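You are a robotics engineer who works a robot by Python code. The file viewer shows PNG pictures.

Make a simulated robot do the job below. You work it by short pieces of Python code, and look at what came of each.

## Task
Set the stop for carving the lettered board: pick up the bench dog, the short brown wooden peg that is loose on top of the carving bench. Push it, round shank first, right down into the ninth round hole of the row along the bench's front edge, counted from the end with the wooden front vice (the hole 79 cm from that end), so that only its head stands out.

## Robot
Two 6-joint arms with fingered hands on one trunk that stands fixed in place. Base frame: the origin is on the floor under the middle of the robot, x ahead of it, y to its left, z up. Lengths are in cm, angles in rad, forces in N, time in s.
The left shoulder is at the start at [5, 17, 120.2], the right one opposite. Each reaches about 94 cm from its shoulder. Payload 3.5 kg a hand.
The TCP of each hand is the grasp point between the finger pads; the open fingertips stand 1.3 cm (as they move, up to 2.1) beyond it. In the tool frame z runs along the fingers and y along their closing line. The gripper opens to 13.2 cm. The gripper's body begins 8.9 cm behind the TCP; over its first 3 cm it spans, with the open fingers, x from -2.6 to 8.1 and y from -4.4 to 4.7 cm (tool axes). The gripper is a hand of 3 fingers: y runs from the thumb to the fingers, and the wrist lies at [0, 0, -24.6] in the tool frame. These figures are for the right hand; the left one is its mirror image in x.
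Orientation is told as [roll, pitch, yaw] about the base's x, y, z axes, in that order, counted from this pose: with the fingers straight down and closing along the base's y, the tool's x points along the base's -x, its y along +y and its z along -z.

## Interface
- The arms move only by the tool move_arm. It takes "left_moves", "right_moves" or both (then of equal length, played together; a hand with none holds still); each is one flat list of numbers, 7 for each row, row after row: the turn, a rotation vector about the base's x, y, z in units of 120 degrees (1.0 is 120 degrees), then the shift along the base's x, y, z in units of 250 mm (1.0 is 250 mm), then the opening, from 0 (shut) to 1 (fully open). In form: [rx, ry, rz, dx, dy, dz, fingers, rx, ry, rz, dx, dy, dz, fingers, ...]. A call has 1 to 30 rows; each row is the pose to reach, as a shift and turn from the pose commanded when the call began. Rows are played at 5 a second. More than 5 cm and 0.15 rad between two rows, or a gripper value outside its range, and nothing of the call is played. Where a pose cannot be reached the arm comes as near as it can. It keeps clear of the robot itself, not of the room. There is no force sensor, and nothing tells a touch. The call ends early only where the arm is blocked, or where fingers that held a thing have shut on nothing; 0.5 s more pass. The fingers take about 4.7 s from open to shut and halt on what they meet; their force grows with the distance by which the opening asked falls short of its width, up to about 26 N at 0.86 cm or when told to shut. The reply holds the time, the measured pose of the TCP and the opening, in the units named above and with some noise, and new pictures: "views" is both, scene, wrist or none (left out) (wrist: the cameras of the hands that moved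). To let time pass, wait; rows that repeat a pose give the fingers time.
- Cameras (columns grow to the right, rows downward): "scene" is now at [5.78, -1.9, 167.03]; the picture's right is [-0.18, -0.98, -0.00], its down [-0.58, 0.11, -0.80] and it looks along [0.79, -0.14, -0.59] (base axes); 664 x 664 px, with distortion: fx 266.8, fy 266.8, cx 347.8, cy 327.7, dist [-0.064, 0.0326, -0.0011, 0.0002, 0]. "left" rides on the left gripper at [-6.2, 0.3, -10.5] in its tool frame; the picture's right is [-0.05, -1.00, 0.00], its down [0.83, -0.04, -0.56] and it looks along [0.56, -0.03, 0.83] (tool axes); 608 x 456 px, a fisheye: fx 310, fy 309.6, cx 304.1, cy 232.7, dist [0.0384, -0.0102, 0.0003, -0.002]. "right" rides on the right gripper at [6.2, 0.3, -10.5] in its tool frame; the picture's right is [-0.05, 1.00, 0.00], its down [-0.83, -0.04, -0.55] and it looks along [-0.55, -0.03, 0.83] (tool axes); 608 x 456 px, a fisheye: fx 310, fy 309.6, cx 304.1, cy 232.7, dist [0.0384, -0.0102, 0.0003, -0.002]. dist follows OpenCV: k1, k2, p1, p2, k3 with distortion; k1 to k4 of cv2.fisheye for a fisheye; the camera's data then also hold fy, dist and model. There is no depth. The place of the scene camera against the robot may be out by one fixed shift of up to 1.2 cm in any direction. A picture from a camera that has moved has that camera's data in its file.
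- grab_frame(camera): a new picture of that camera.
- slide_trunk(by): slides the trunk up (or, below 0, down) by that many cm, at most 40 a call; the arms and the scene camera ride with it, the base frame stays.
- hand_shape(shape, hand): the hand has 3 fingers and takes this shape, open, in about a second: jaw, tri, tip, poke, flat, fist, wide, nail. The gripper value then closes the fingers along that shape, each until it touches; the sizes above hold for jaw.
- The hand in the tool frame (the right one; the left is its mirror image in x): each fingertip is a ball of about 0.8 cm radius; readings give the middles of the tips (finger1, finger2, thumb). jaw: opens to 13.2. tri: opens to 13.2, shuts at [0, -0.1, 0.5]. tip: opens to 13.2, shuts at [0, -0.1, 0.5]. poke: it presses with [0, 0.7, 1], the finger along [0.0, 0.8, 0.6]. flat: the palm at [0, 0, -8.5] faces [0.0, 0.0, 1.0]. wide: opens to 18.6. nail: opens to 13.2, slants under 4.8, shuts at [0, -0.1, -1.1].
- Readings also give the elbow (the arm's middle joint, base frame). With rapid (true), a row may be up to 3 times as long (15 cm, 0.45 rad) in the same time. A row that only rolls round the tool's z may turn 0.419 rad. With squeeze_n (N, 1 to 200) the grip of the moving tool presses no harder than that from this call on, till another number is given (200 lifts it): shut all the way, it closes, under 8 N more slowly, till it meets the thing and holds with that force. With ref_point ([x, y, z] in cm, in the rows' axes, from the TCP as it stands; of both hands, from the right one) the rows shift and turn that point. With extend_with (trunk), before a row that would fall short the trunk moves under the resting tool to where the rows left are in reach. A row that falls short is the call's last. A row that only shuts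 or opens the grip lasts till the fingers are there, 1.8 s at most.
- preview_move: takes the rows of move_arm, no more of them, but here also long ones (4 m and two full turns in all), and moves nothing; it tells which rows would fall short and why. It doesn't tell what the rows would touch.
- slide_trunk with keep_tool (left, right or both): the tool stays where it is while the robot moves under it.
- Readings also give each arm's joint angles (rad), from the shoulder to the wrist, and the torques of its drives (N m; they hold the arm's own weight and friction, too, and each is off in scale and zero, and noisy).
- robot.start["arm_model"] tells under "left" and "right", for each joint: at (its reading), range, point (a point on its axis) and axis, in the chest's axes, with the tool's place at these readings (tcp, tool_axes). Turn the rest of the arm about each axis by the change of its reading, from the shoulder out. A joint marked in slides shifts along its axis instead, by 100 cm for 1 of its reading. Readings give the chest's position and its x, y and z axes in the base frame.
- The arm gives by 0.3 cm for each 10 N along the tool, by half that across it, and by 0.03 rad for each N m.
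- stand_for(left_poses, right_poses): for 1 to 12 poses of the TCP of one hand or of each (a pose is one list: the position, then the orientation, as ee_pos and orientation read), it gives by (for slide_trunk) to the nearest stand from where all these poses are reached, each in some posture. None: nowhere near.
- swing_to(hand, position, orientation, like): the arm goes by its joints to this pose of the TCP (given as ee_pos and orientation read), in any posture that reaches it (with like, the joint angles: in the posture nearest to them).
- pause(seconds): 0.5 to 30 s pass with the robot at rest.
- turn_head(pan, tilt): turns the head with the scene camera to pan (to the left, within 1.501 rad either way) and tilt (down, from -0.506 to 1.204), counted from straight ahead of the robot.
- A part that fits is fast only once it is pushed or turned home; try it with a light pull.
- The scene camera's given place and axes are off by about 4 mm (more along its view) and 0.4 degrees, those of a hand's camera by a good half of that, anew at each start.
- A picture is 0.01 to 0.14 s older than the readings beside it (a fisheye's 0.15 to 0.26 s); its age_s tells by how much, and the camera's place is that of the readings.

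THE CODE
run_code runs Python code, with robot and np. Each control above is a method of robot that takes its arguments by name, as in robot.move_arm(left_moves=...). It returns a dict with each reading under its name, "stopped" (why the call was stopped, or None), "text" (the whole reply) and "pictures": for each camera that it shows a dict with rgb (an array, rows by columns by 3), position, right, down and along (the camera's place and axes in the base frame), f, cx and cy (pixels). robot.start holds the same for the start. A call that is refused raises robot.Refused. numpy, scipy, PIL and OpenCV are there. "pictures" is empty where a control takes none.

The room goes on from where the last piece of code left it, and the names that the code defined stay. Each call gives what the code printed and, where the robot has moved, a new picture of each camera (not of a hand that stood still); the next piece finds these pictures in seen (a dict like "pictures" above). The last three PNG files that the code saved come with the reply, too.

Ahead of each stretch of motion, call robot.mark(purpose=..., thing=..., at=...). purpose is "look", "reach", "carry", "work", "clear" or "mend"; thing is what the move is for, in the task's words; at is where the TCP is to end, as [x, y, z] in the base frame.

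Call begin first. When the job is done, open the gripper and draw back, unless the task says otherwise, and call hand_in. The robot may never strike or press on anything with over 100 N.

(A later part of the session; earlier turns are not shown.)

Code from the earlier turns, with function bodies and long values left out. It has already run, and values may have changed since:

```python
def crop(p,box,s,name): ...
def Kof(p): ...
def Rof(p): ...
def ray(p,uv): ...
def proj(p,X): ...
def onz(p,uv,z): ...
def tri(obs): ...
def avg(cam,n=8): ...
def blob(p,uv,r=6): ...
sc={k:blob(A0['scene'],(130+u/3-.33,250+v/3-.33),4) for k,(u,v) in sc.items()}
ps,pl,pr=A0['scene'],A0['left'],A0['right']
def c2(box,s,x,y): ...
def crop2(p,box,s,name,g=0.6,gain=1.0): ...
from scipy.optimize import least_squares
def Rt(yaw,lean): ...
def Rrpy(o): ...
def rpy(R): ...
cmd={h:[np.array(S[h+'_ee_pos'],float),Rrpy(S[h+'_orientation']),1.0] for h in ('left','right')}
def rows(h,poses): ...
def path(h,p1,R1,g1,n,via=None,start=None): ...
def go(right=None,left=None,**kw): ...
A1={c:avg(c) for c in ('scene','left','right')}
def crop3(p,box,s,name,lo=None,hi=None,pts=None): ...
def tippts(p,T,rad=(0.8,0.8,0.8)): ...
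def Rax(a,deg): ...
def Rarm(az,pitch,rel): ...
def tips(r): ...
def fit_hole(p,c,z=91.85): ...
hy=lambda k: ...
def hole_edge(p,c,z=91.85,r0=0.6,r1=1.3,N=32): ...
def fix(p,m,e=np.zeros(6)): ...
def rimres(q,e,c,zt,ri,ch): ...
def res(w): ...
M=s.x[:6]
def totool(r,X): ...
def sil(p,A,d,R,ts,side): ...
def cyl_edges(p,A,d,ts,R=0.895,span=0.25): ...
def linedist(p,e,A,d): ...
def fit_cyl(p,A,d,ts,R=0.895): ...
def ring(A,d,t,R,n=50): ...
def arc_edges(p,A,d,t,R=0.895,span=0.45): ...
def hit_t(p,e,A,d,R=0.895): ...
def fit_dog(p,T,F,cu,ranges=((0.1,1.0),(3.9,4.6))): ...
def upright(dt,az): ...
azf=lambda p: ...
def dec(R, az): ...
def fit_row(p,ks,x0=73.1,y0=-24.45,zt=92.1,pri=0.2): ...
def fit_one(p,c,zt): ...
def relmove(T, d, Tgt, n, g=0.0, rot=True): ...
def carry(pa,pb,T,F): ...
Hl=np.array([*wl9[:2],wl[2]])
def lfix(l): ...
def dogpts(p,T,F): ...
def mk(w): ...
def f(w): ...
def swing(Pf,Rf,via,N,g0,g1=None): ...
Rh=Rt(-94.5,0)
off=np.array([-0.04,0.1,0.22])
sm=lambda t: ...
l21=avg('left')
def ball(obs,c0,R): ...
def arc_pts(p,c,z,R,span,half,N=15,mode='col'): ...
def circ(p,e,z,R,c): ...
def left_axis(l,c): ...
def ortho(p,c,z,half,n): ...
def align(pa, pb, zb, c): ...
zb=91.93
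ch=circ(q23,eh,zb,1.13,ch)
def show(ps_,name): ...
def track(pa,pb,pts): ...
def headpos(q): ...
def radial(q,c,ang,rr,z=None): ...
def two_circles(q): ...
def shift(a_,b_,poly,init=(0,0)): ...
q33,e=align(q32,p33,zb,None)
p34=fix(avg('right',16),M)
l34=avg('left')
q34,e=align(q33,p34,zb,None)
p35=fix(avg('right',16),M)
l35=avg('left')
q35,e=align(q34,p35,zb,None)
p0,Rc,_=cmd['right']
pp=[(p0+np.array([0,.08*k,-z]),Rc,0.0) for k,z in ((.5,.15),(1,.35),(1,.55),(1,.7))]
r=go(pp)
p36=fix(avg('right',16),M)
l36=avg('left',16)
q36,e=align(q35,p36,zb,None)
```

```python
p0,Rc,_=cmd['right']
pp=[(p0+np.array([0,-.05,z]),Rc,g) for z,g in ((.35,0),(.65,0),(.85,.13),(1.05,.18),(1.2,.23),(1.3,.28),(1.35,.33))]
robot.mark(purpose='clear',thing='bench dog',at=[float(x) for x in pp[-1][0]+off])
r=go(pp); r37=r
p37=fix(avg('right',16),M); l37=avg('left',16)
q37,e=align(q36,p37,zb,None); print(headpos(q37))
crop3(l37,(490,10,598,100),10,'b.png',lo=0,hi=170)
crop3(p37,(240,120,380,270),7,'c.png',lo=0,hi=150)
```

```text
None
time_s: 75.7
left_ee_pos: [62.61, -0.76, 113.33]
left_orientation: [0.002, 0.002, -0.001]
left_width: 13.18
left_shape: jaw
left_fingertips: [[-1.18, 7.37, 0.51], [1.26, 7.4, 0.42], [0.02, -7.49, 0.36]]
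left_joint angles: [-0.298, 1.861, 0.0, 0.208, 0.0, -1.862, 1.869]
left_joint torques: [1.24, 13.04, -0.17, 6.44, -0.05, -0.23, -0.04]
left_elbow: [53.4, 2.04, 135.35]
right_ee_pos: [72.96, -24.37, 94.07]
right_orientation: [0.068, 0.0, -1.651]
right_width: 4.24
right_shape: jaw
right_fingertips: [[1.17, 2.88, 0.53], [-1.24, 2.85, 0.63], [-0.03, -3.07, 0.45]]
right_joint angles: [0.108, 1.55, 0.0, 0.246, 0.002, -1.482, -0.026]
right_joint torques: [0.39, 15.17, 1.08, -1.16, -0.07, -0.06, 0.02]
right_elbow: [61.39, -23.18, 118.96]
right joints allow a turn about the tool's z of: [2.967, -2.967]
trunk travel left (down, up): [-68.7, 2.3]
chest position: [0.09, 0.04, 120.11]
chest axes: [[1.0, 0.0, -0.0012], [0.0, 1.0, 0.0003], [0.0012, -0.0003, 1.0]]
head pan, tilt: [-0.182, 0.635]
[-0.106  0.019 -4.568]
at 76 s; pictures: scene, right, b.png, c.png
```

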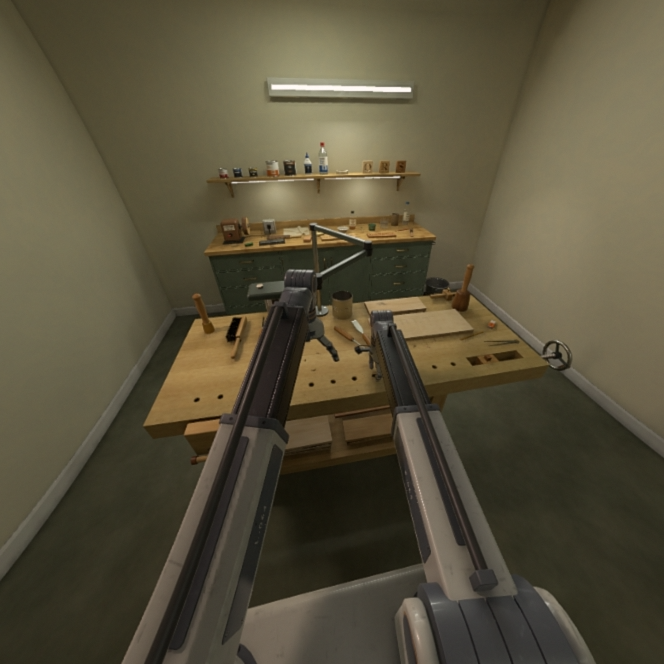

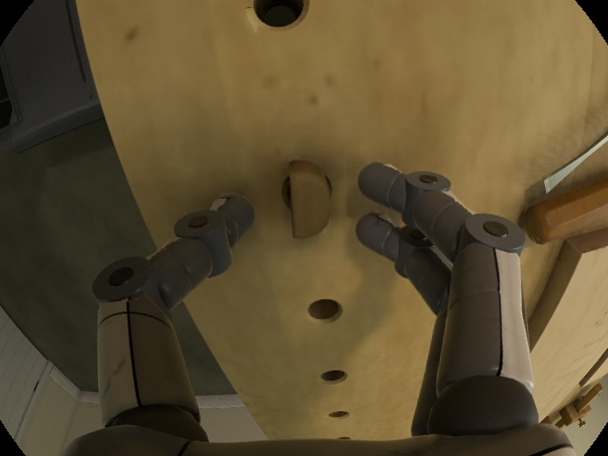

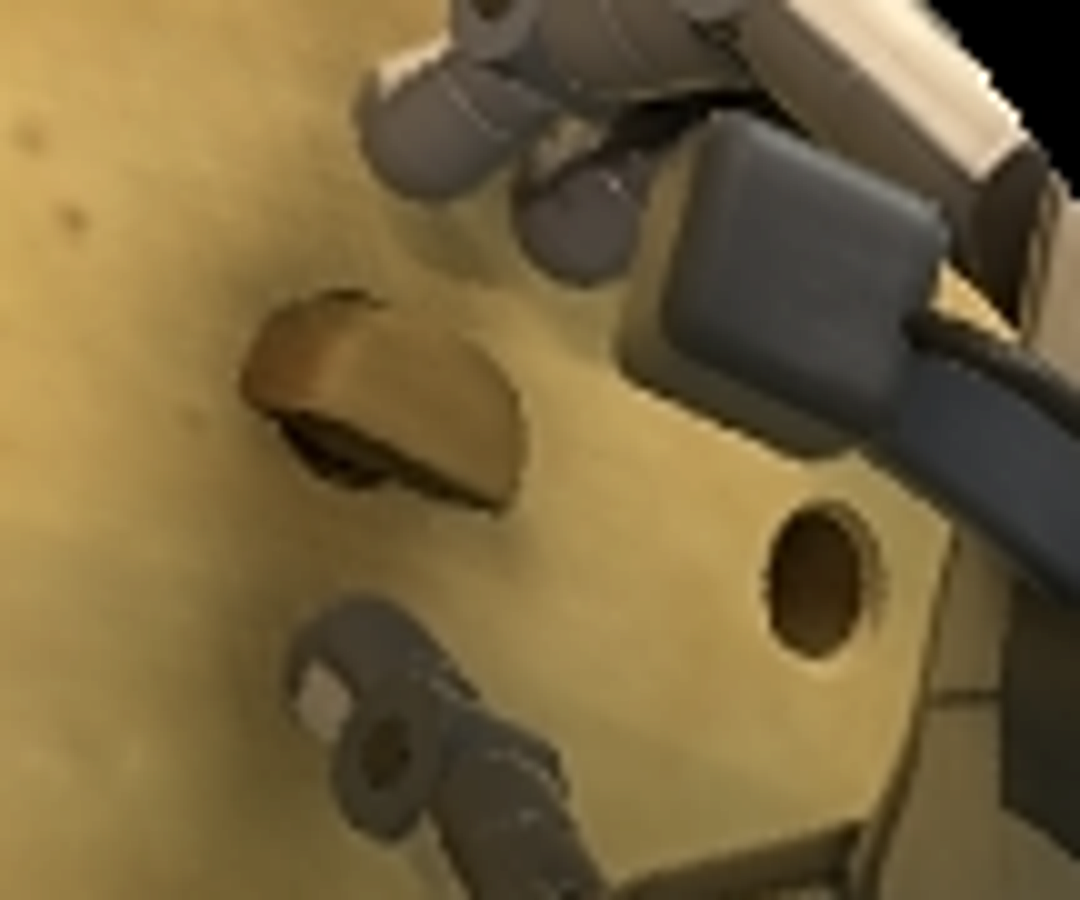

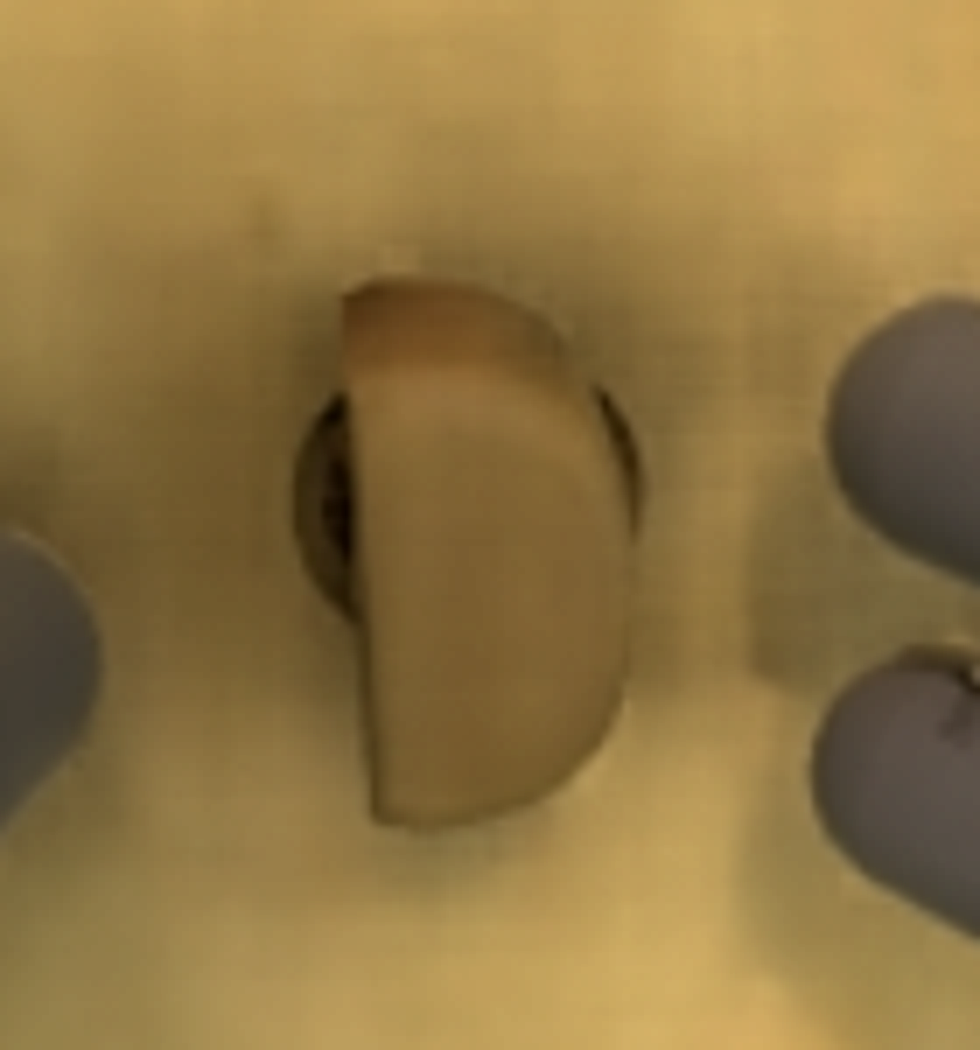

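```python
# same head features, standing (l21) against seated (l37), each referred to holes 8 and 10
def hole9(l):
    a_=fit_one(l,Hl[:2]+[0,8],Hl[2]); b_=fit_one(l,Hl[:2]-[0,8],Hl[2]); return (a_[:2]+b_[:2])/2
h21,h37=hole9(l21),hole9(l37); print(h21,h37,Hl)
def at_y(l,uv,y): d=ray(l,uv); return l['position']+d*((y-l['position'][1])/d[1])
for nm,u21,u37,z0 in [('near bottom edge',(352,290),(240,378),5.46),('far top edge',(633,355),(527,440),6.95)]:
    X=onz(l21,c2((470,0),8,*u21),Hl[2]+z0); dy=X[1]-(Hl[1]+3.97)
    Y=at_y(l37,c2((490,10),10,*u37),Hl[1]+(h37-h21)[1]+dy); print(nm,'dy',round(dy,2),'height now',round(Y[2]-Hl[2],2),'sunk by',round(z0-(Y[2]-Hl[2]),2))
bq=(240,120)
rim=onz(q37,[c2(bq,7,*q) for q in [(340,395),(305,445),(294,505),(310,570),(352,625),(598,385),(630,435),(645,495)]],zb)[:,:2]
c_=least_squares(lambda w:np.linalg.norm(rim-w[:2],axis=1)-w[2],[*ch,1.13]).x; print('rim',c_,ch)
print('right cam near edge dy at bench level',onz(q37,c2(bq,7,420,276),zb)[:2]-c_[:2],'far top',onz(q37,c2(bq,7,440,832),zb+1.5)[:2]-c_[:2])
s37=avg('scene',16); crop3(s37,(345,350,405,400),16,'a.png',lo=0,hi=190)
```

```text
[ 73.052 -24.15 ] [ 73.105 -23.976] [ 73.064 -24.137  92.568]
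near bottom edge dy 1.59 height now 0.09 sunk by 5.37
far top edge dy -1.42 height now 1.51 sunk by 5.44
rim [ 73.327 -24.208   1.137] [ 73.305 -24.185]
right cam near edge dy at bench level [-0.099  1.602] far top [-0.489 -1.453]
at 76 s; pictures: a.png
```

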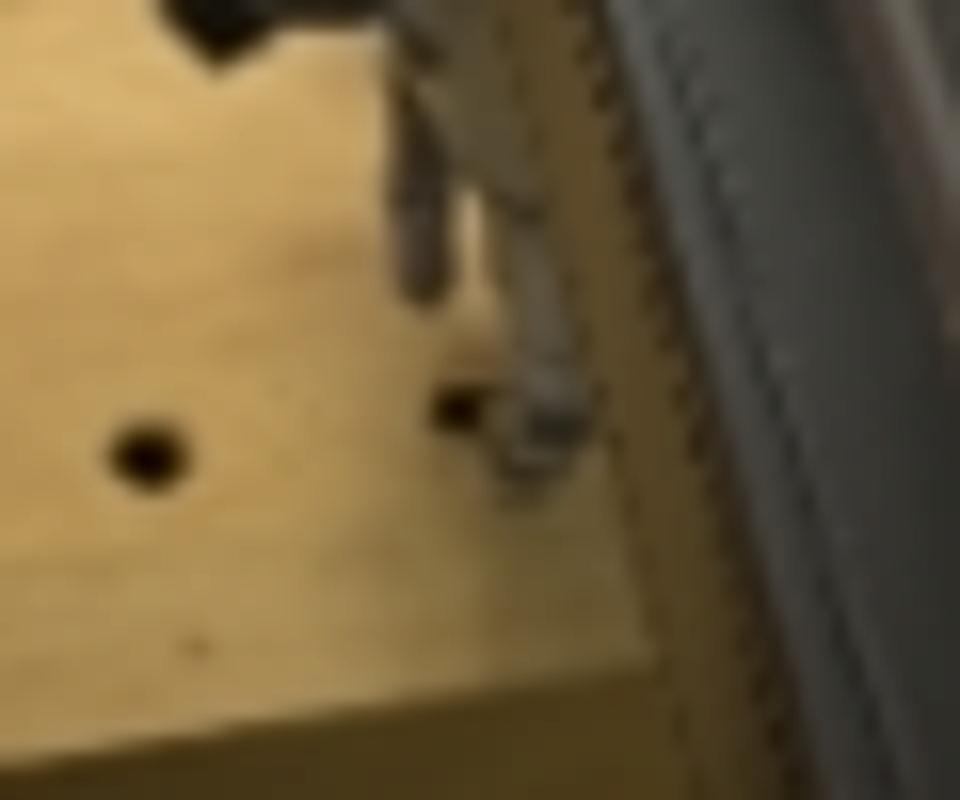

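```python
p0,Rc,g0=cmd['right']; print(p0)
zc=95.25-0.22
pp=[(np.array([p0[0]+dx,p0[1],z]),Rc,g0) for dx,z in ((0,p0[2]+.5),(.1,p0[2]+1.3),(.6,zc+.75),(1.6,zc+.85),(2.6,zc+.75),(3.05,zc+.4),(3.1,zc),(3.1,zc-.4),(3.1,zc-.75),(3.1,zc-1.0))]
t=robot.preview_move(right_moves=rows('right',pp))['text']; print(t)
if t.startswith('every row'):
    robot.mark(purpose='work',thing='bench dog',at=[float(x) for x in pp[-1][0]+off+[0,0,.9]])
    r=go(pp); r38=r
    p38=fix(avg('right',16),M); l38=avg('left',16)
    crop3(l38,(490,10,598,100),10,'b.png',lo=0,hi=170)
    crop3(p38,(170,120,310,270),7,'c.png',lo=0,hi=150)
```

```text
[ 72.943 -24.387  93.93 ]
every row is in reach
right fingertips at the last pose, as now bent (base frame): [[79.1, -23.3, 93.8], [78.9, -25.7, 93.8], [73.0, -24.0, 93.6]]
None
time_s: 78.1
left_ee_pos: [62.48, -0.66, 113.51]
left_orientation: [0.0, 0.0, -0.001]
left_width: 13.18
left_shape: jaw
left_fingertips: [[-1.18, 7.37, 0.51], [1.26, 7.4, 0.42], [0.02, -7.49, 0.36]]
left_joint angles: [-0.298, 1.859, 0.0, 0.208, 0.0, -1.861, 1.869]
left_joint torques: [1.76, 12.57, -0.03, 6.62, -0.1, -0.26, -0.1]
left_elbow: [53.4, 2.04, 135.35]
right_ee_pos: [75.81, -24.34, 95.07]
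right_orientation: [0.054, -0.001, -1.651]
right_width: 4.25
right_shape: jaw
right_fingertips: [[1.24, 3.0, 0.61], [-1.24, 2.85, 0.63], [-0.01, -2.85, 0.31]]
right_joint angles: [0.103, 1.564, 0.0, 0.279, 0.0, -1.508, -0.024]
right_joint torques: [-0.73, 4.95, 0.71, 0.98, 0.11, 0.56, 0.07]
right_elbow: [64.62, -23.15, 120.05]
right joints allow a turn about the tool's z of: [2.967, -2.967]
trunk travel left (down, up): [-68.7, 2.3]
chest position: [-0.01, 0.11, 120.21]
chest axes: [[1.0, 0.0, 0.0003], [0.0, 1.0, -0.0001], [-0.0003, 0.0001, 1.0]]
head pan, tilt: [-0.182, 0.635]
at 78 s; pictures: scene, right, b.png, c.png
```

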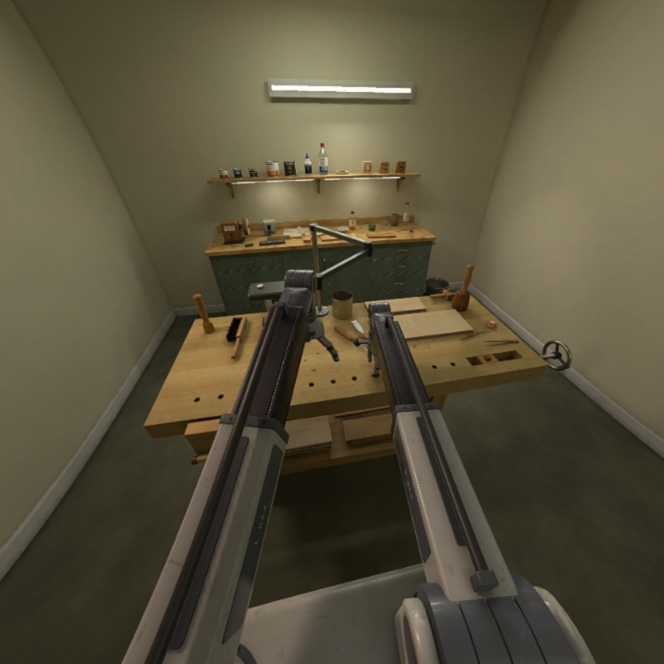

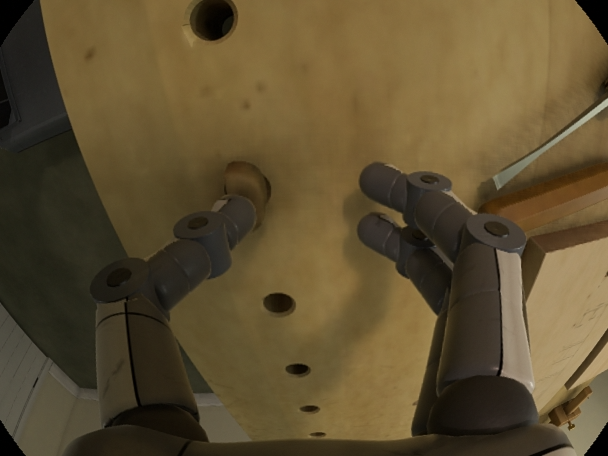

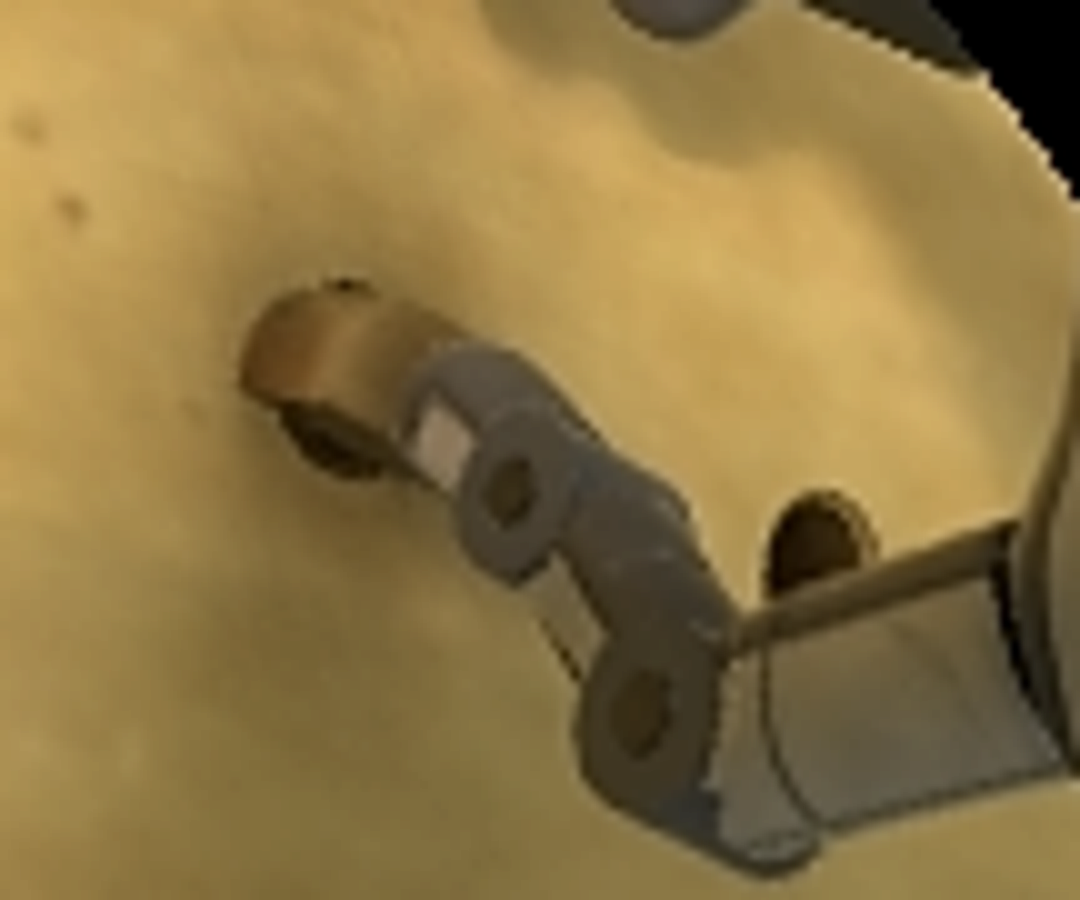

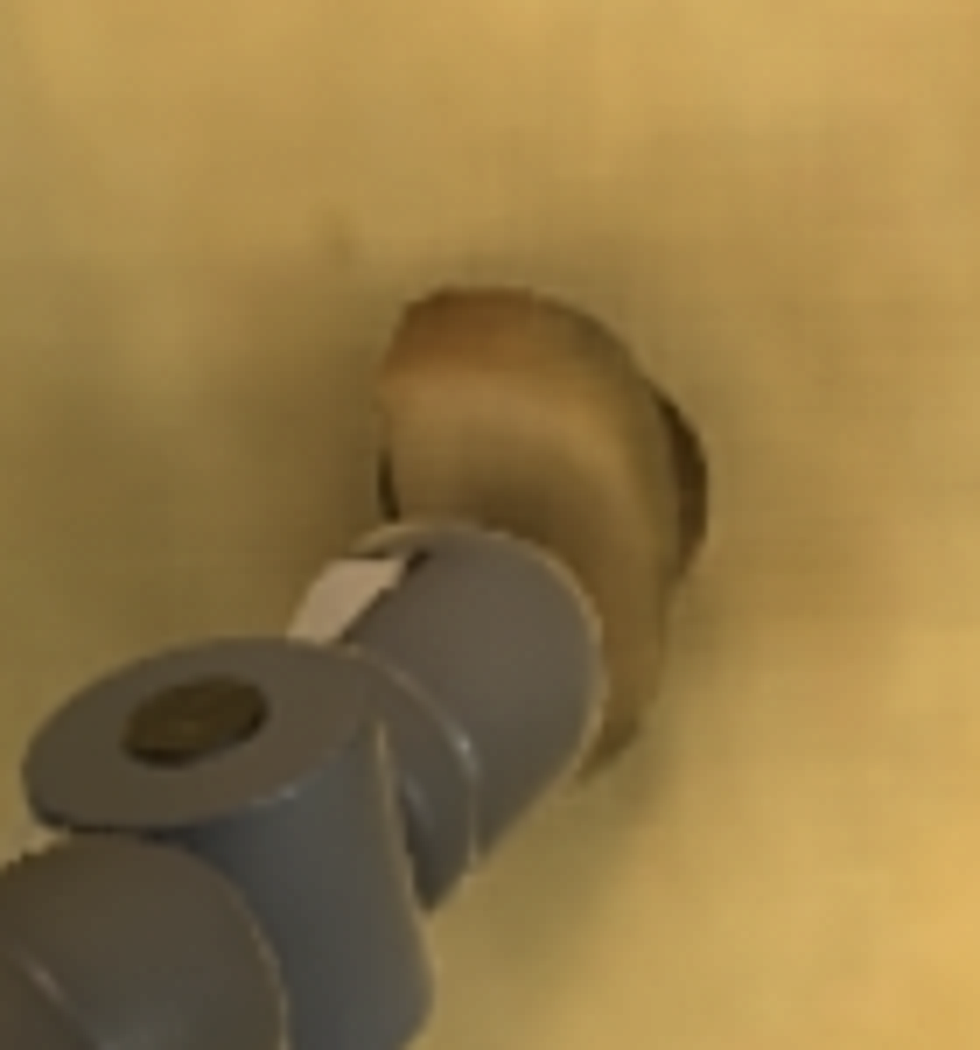

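```python
p0,Rc,g0=cmd['right']; Pf=np.array([63,-32,108.])
pp=[(p0+[0,0,.6],Rc,g0),(p0+[0,0,1.6],Rc,g0)]
pp+=path('right',Pf,Rh,0.95,14,via=p0+[-3,0,11],start=pp[-1])
t=robot.preview_move(right_moves=rows('right',pp))['text']; print(t)
if t.startswith('every row'):
    robot.mark(purpose='clear',thing='bench dog',at=[float(x) for x in Pf])
    r=go(pp)
    sF=avg('scene',16); lF=avg('left'); pF=fix(avg('right'),M)
    crop2(sF,(130,250,580,450),3,'a.png',0.8,1.15); crop2(A1['scene'],(130,250,580,450),3,'b.png',0.8,1.15)
    crop3(lF,(490,10,598,100),10,'c.png',lo=0,hi=170)
    print('hole 9 in scene',proj(sF,onz(ps,sc[9],92.2)),'from the vice end',54.0-onz(ps,sc[9],92.2)[1])
```

```text
every row is in reach
right fingertips at the last pose, as now bent (base frame): [[66.1, -30.9, 107.6], [65.8, -33.3, 107.6], [60.1, -31.7, 107.9]]
None
time_s: 81.8
left_ee_pos: [62.61, -0.68, 113.33]
left_orientation: [0.002, 0.002, -0.001]
left_width: 13.18
left_shape: jaw
left_fingertips: [[-1.18, 7.37, 0.51], [1.26, 7.4, 0.42], [0.02, -7.49, 0.36]]
left_joint angles: [-0.298, 1.861, 0.0, 0.208, 0.0, -1.861, 1.869]
left_joint torques: [1.82, 12.49, 0.08, 6.73, -0.11, -0.3, -0.08]
left_elbow: [53.4, 2.04, 135.35]
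right_ee_pos: [63.11, -31.94, 108.22]
right_orientation: [0.002, 0.001, -1.651]
right_width: 12.6
right_shape: jaw
right_fingertips: [[1.16, 7.01, 0.63], [-1.15, 6.97, 0.68], [0.0, -7.17, 0.55]]
right_joint angles: [0.251, 1.78, 0.0, 0.19, 0.0, -1.778, -0.171]
right_joint torques: [-0.05, 13.83, 0.35, 4.96, -0.17, -0.12, 0.01]
right_elbow: [53.35, -29.61, 130.95]
right joints allow a turn about the tool's z of: [3.142, -2.793]
trunk travel left (down, up): [-68.7, 2.3]
chest position: [0.09, 0.11, 120.12]
chest axes: [[1.0, 0.0, -0.0011], [0.0, 1.0, 0.0004], [0.0011, -0.0004, 1.0]]
head pan, tilt: [-0.182, 0.635]
hole 9 in scene [[374.82  375.271]] from the vice end 78.68787053892251
at 82 s; pictures: scene, right, a.png, b.png, c.png
```

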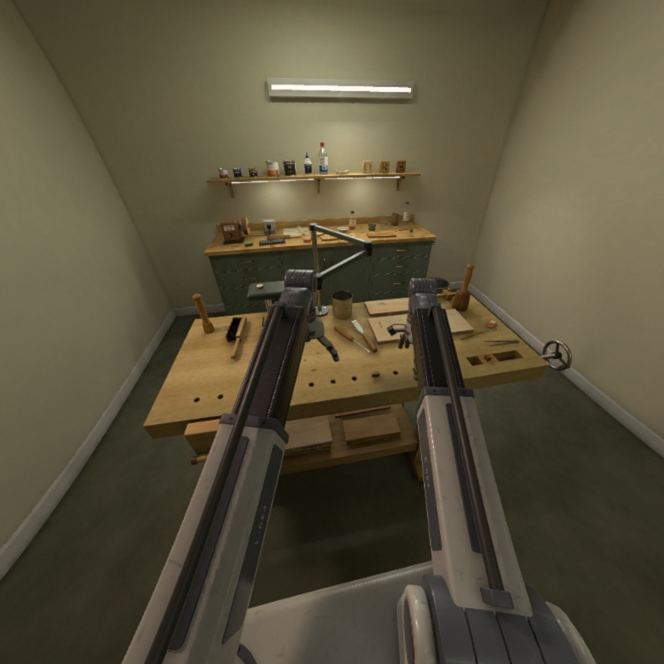

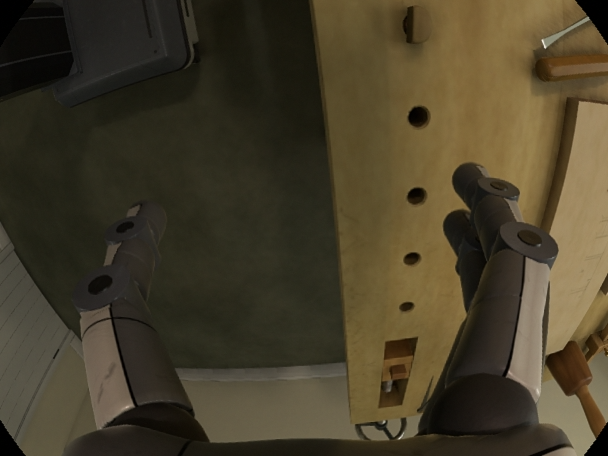

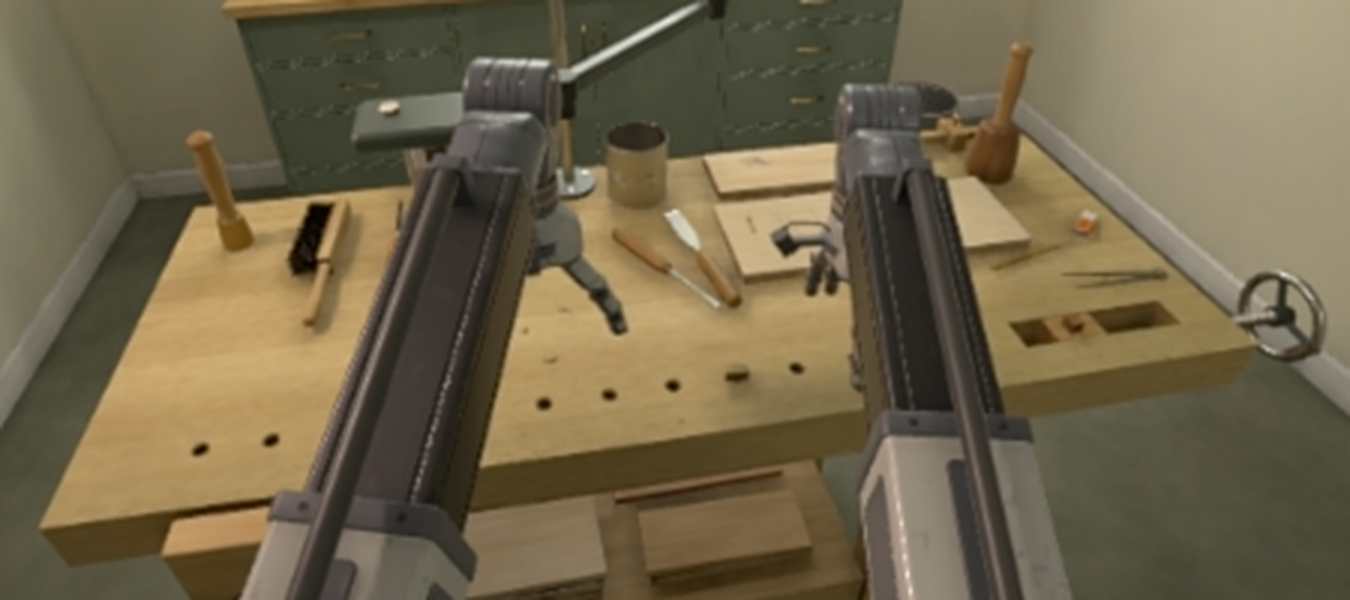

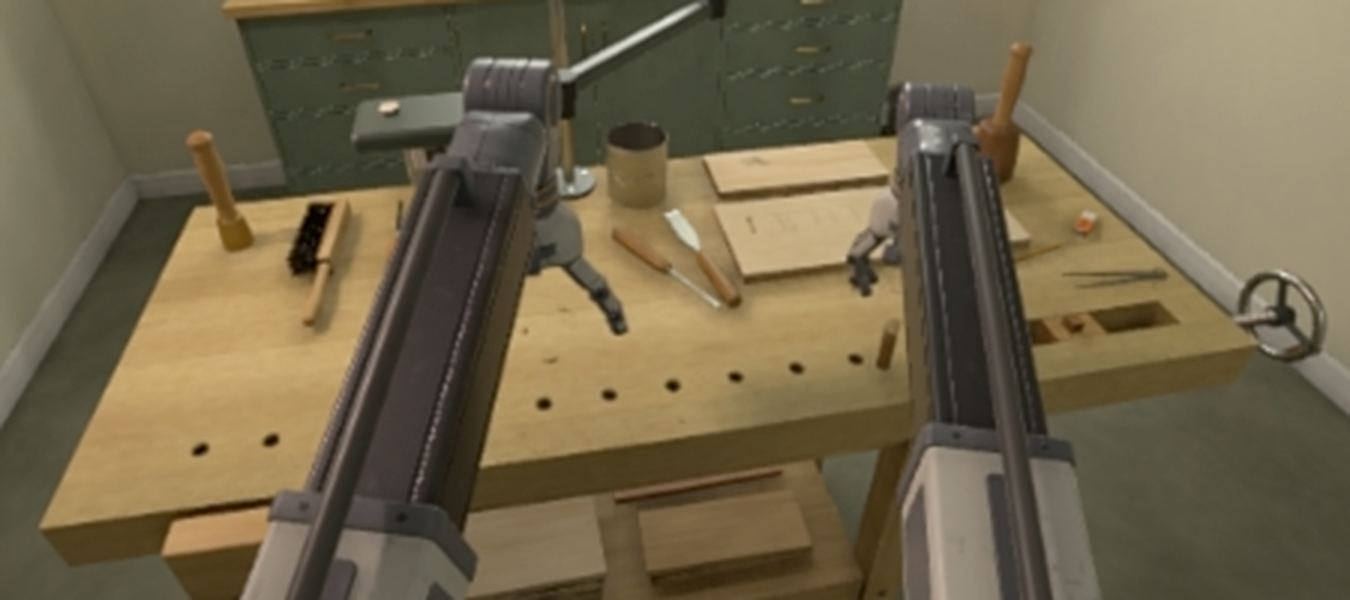

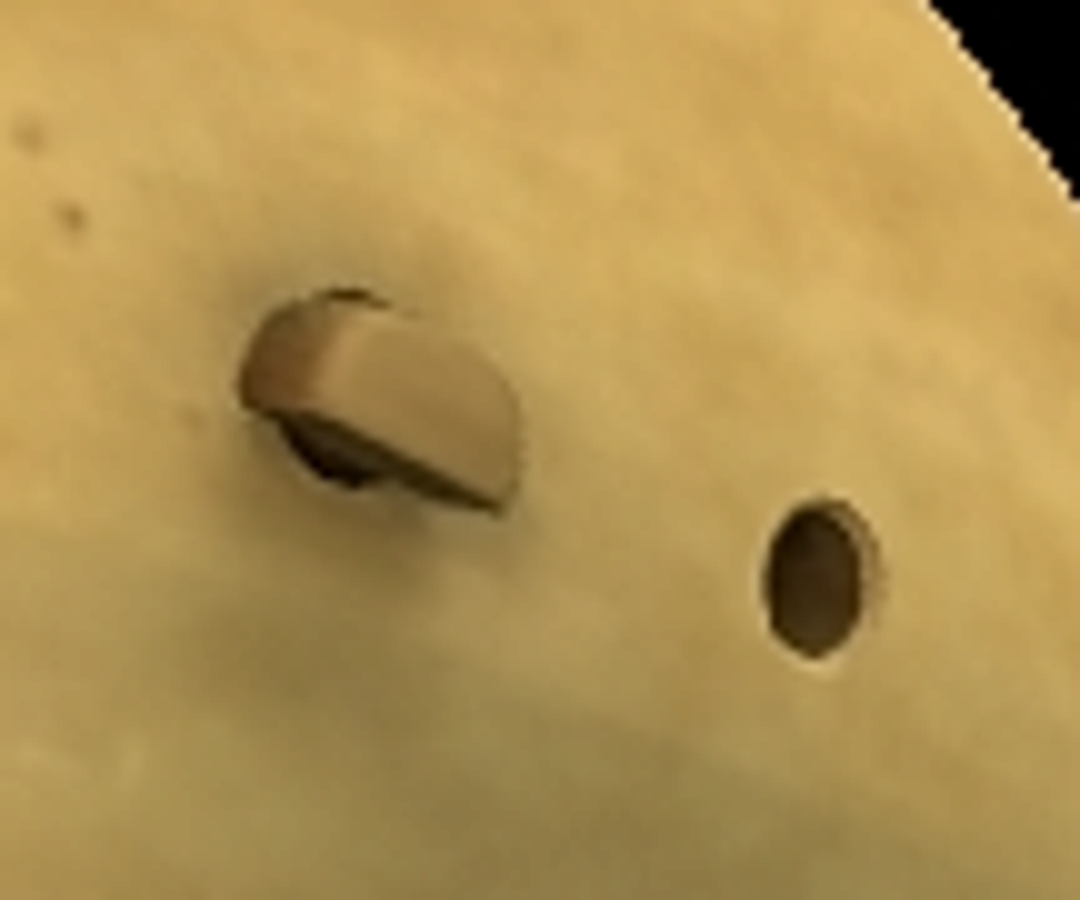

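Request:
hand_in()

```text
Handed in.
```

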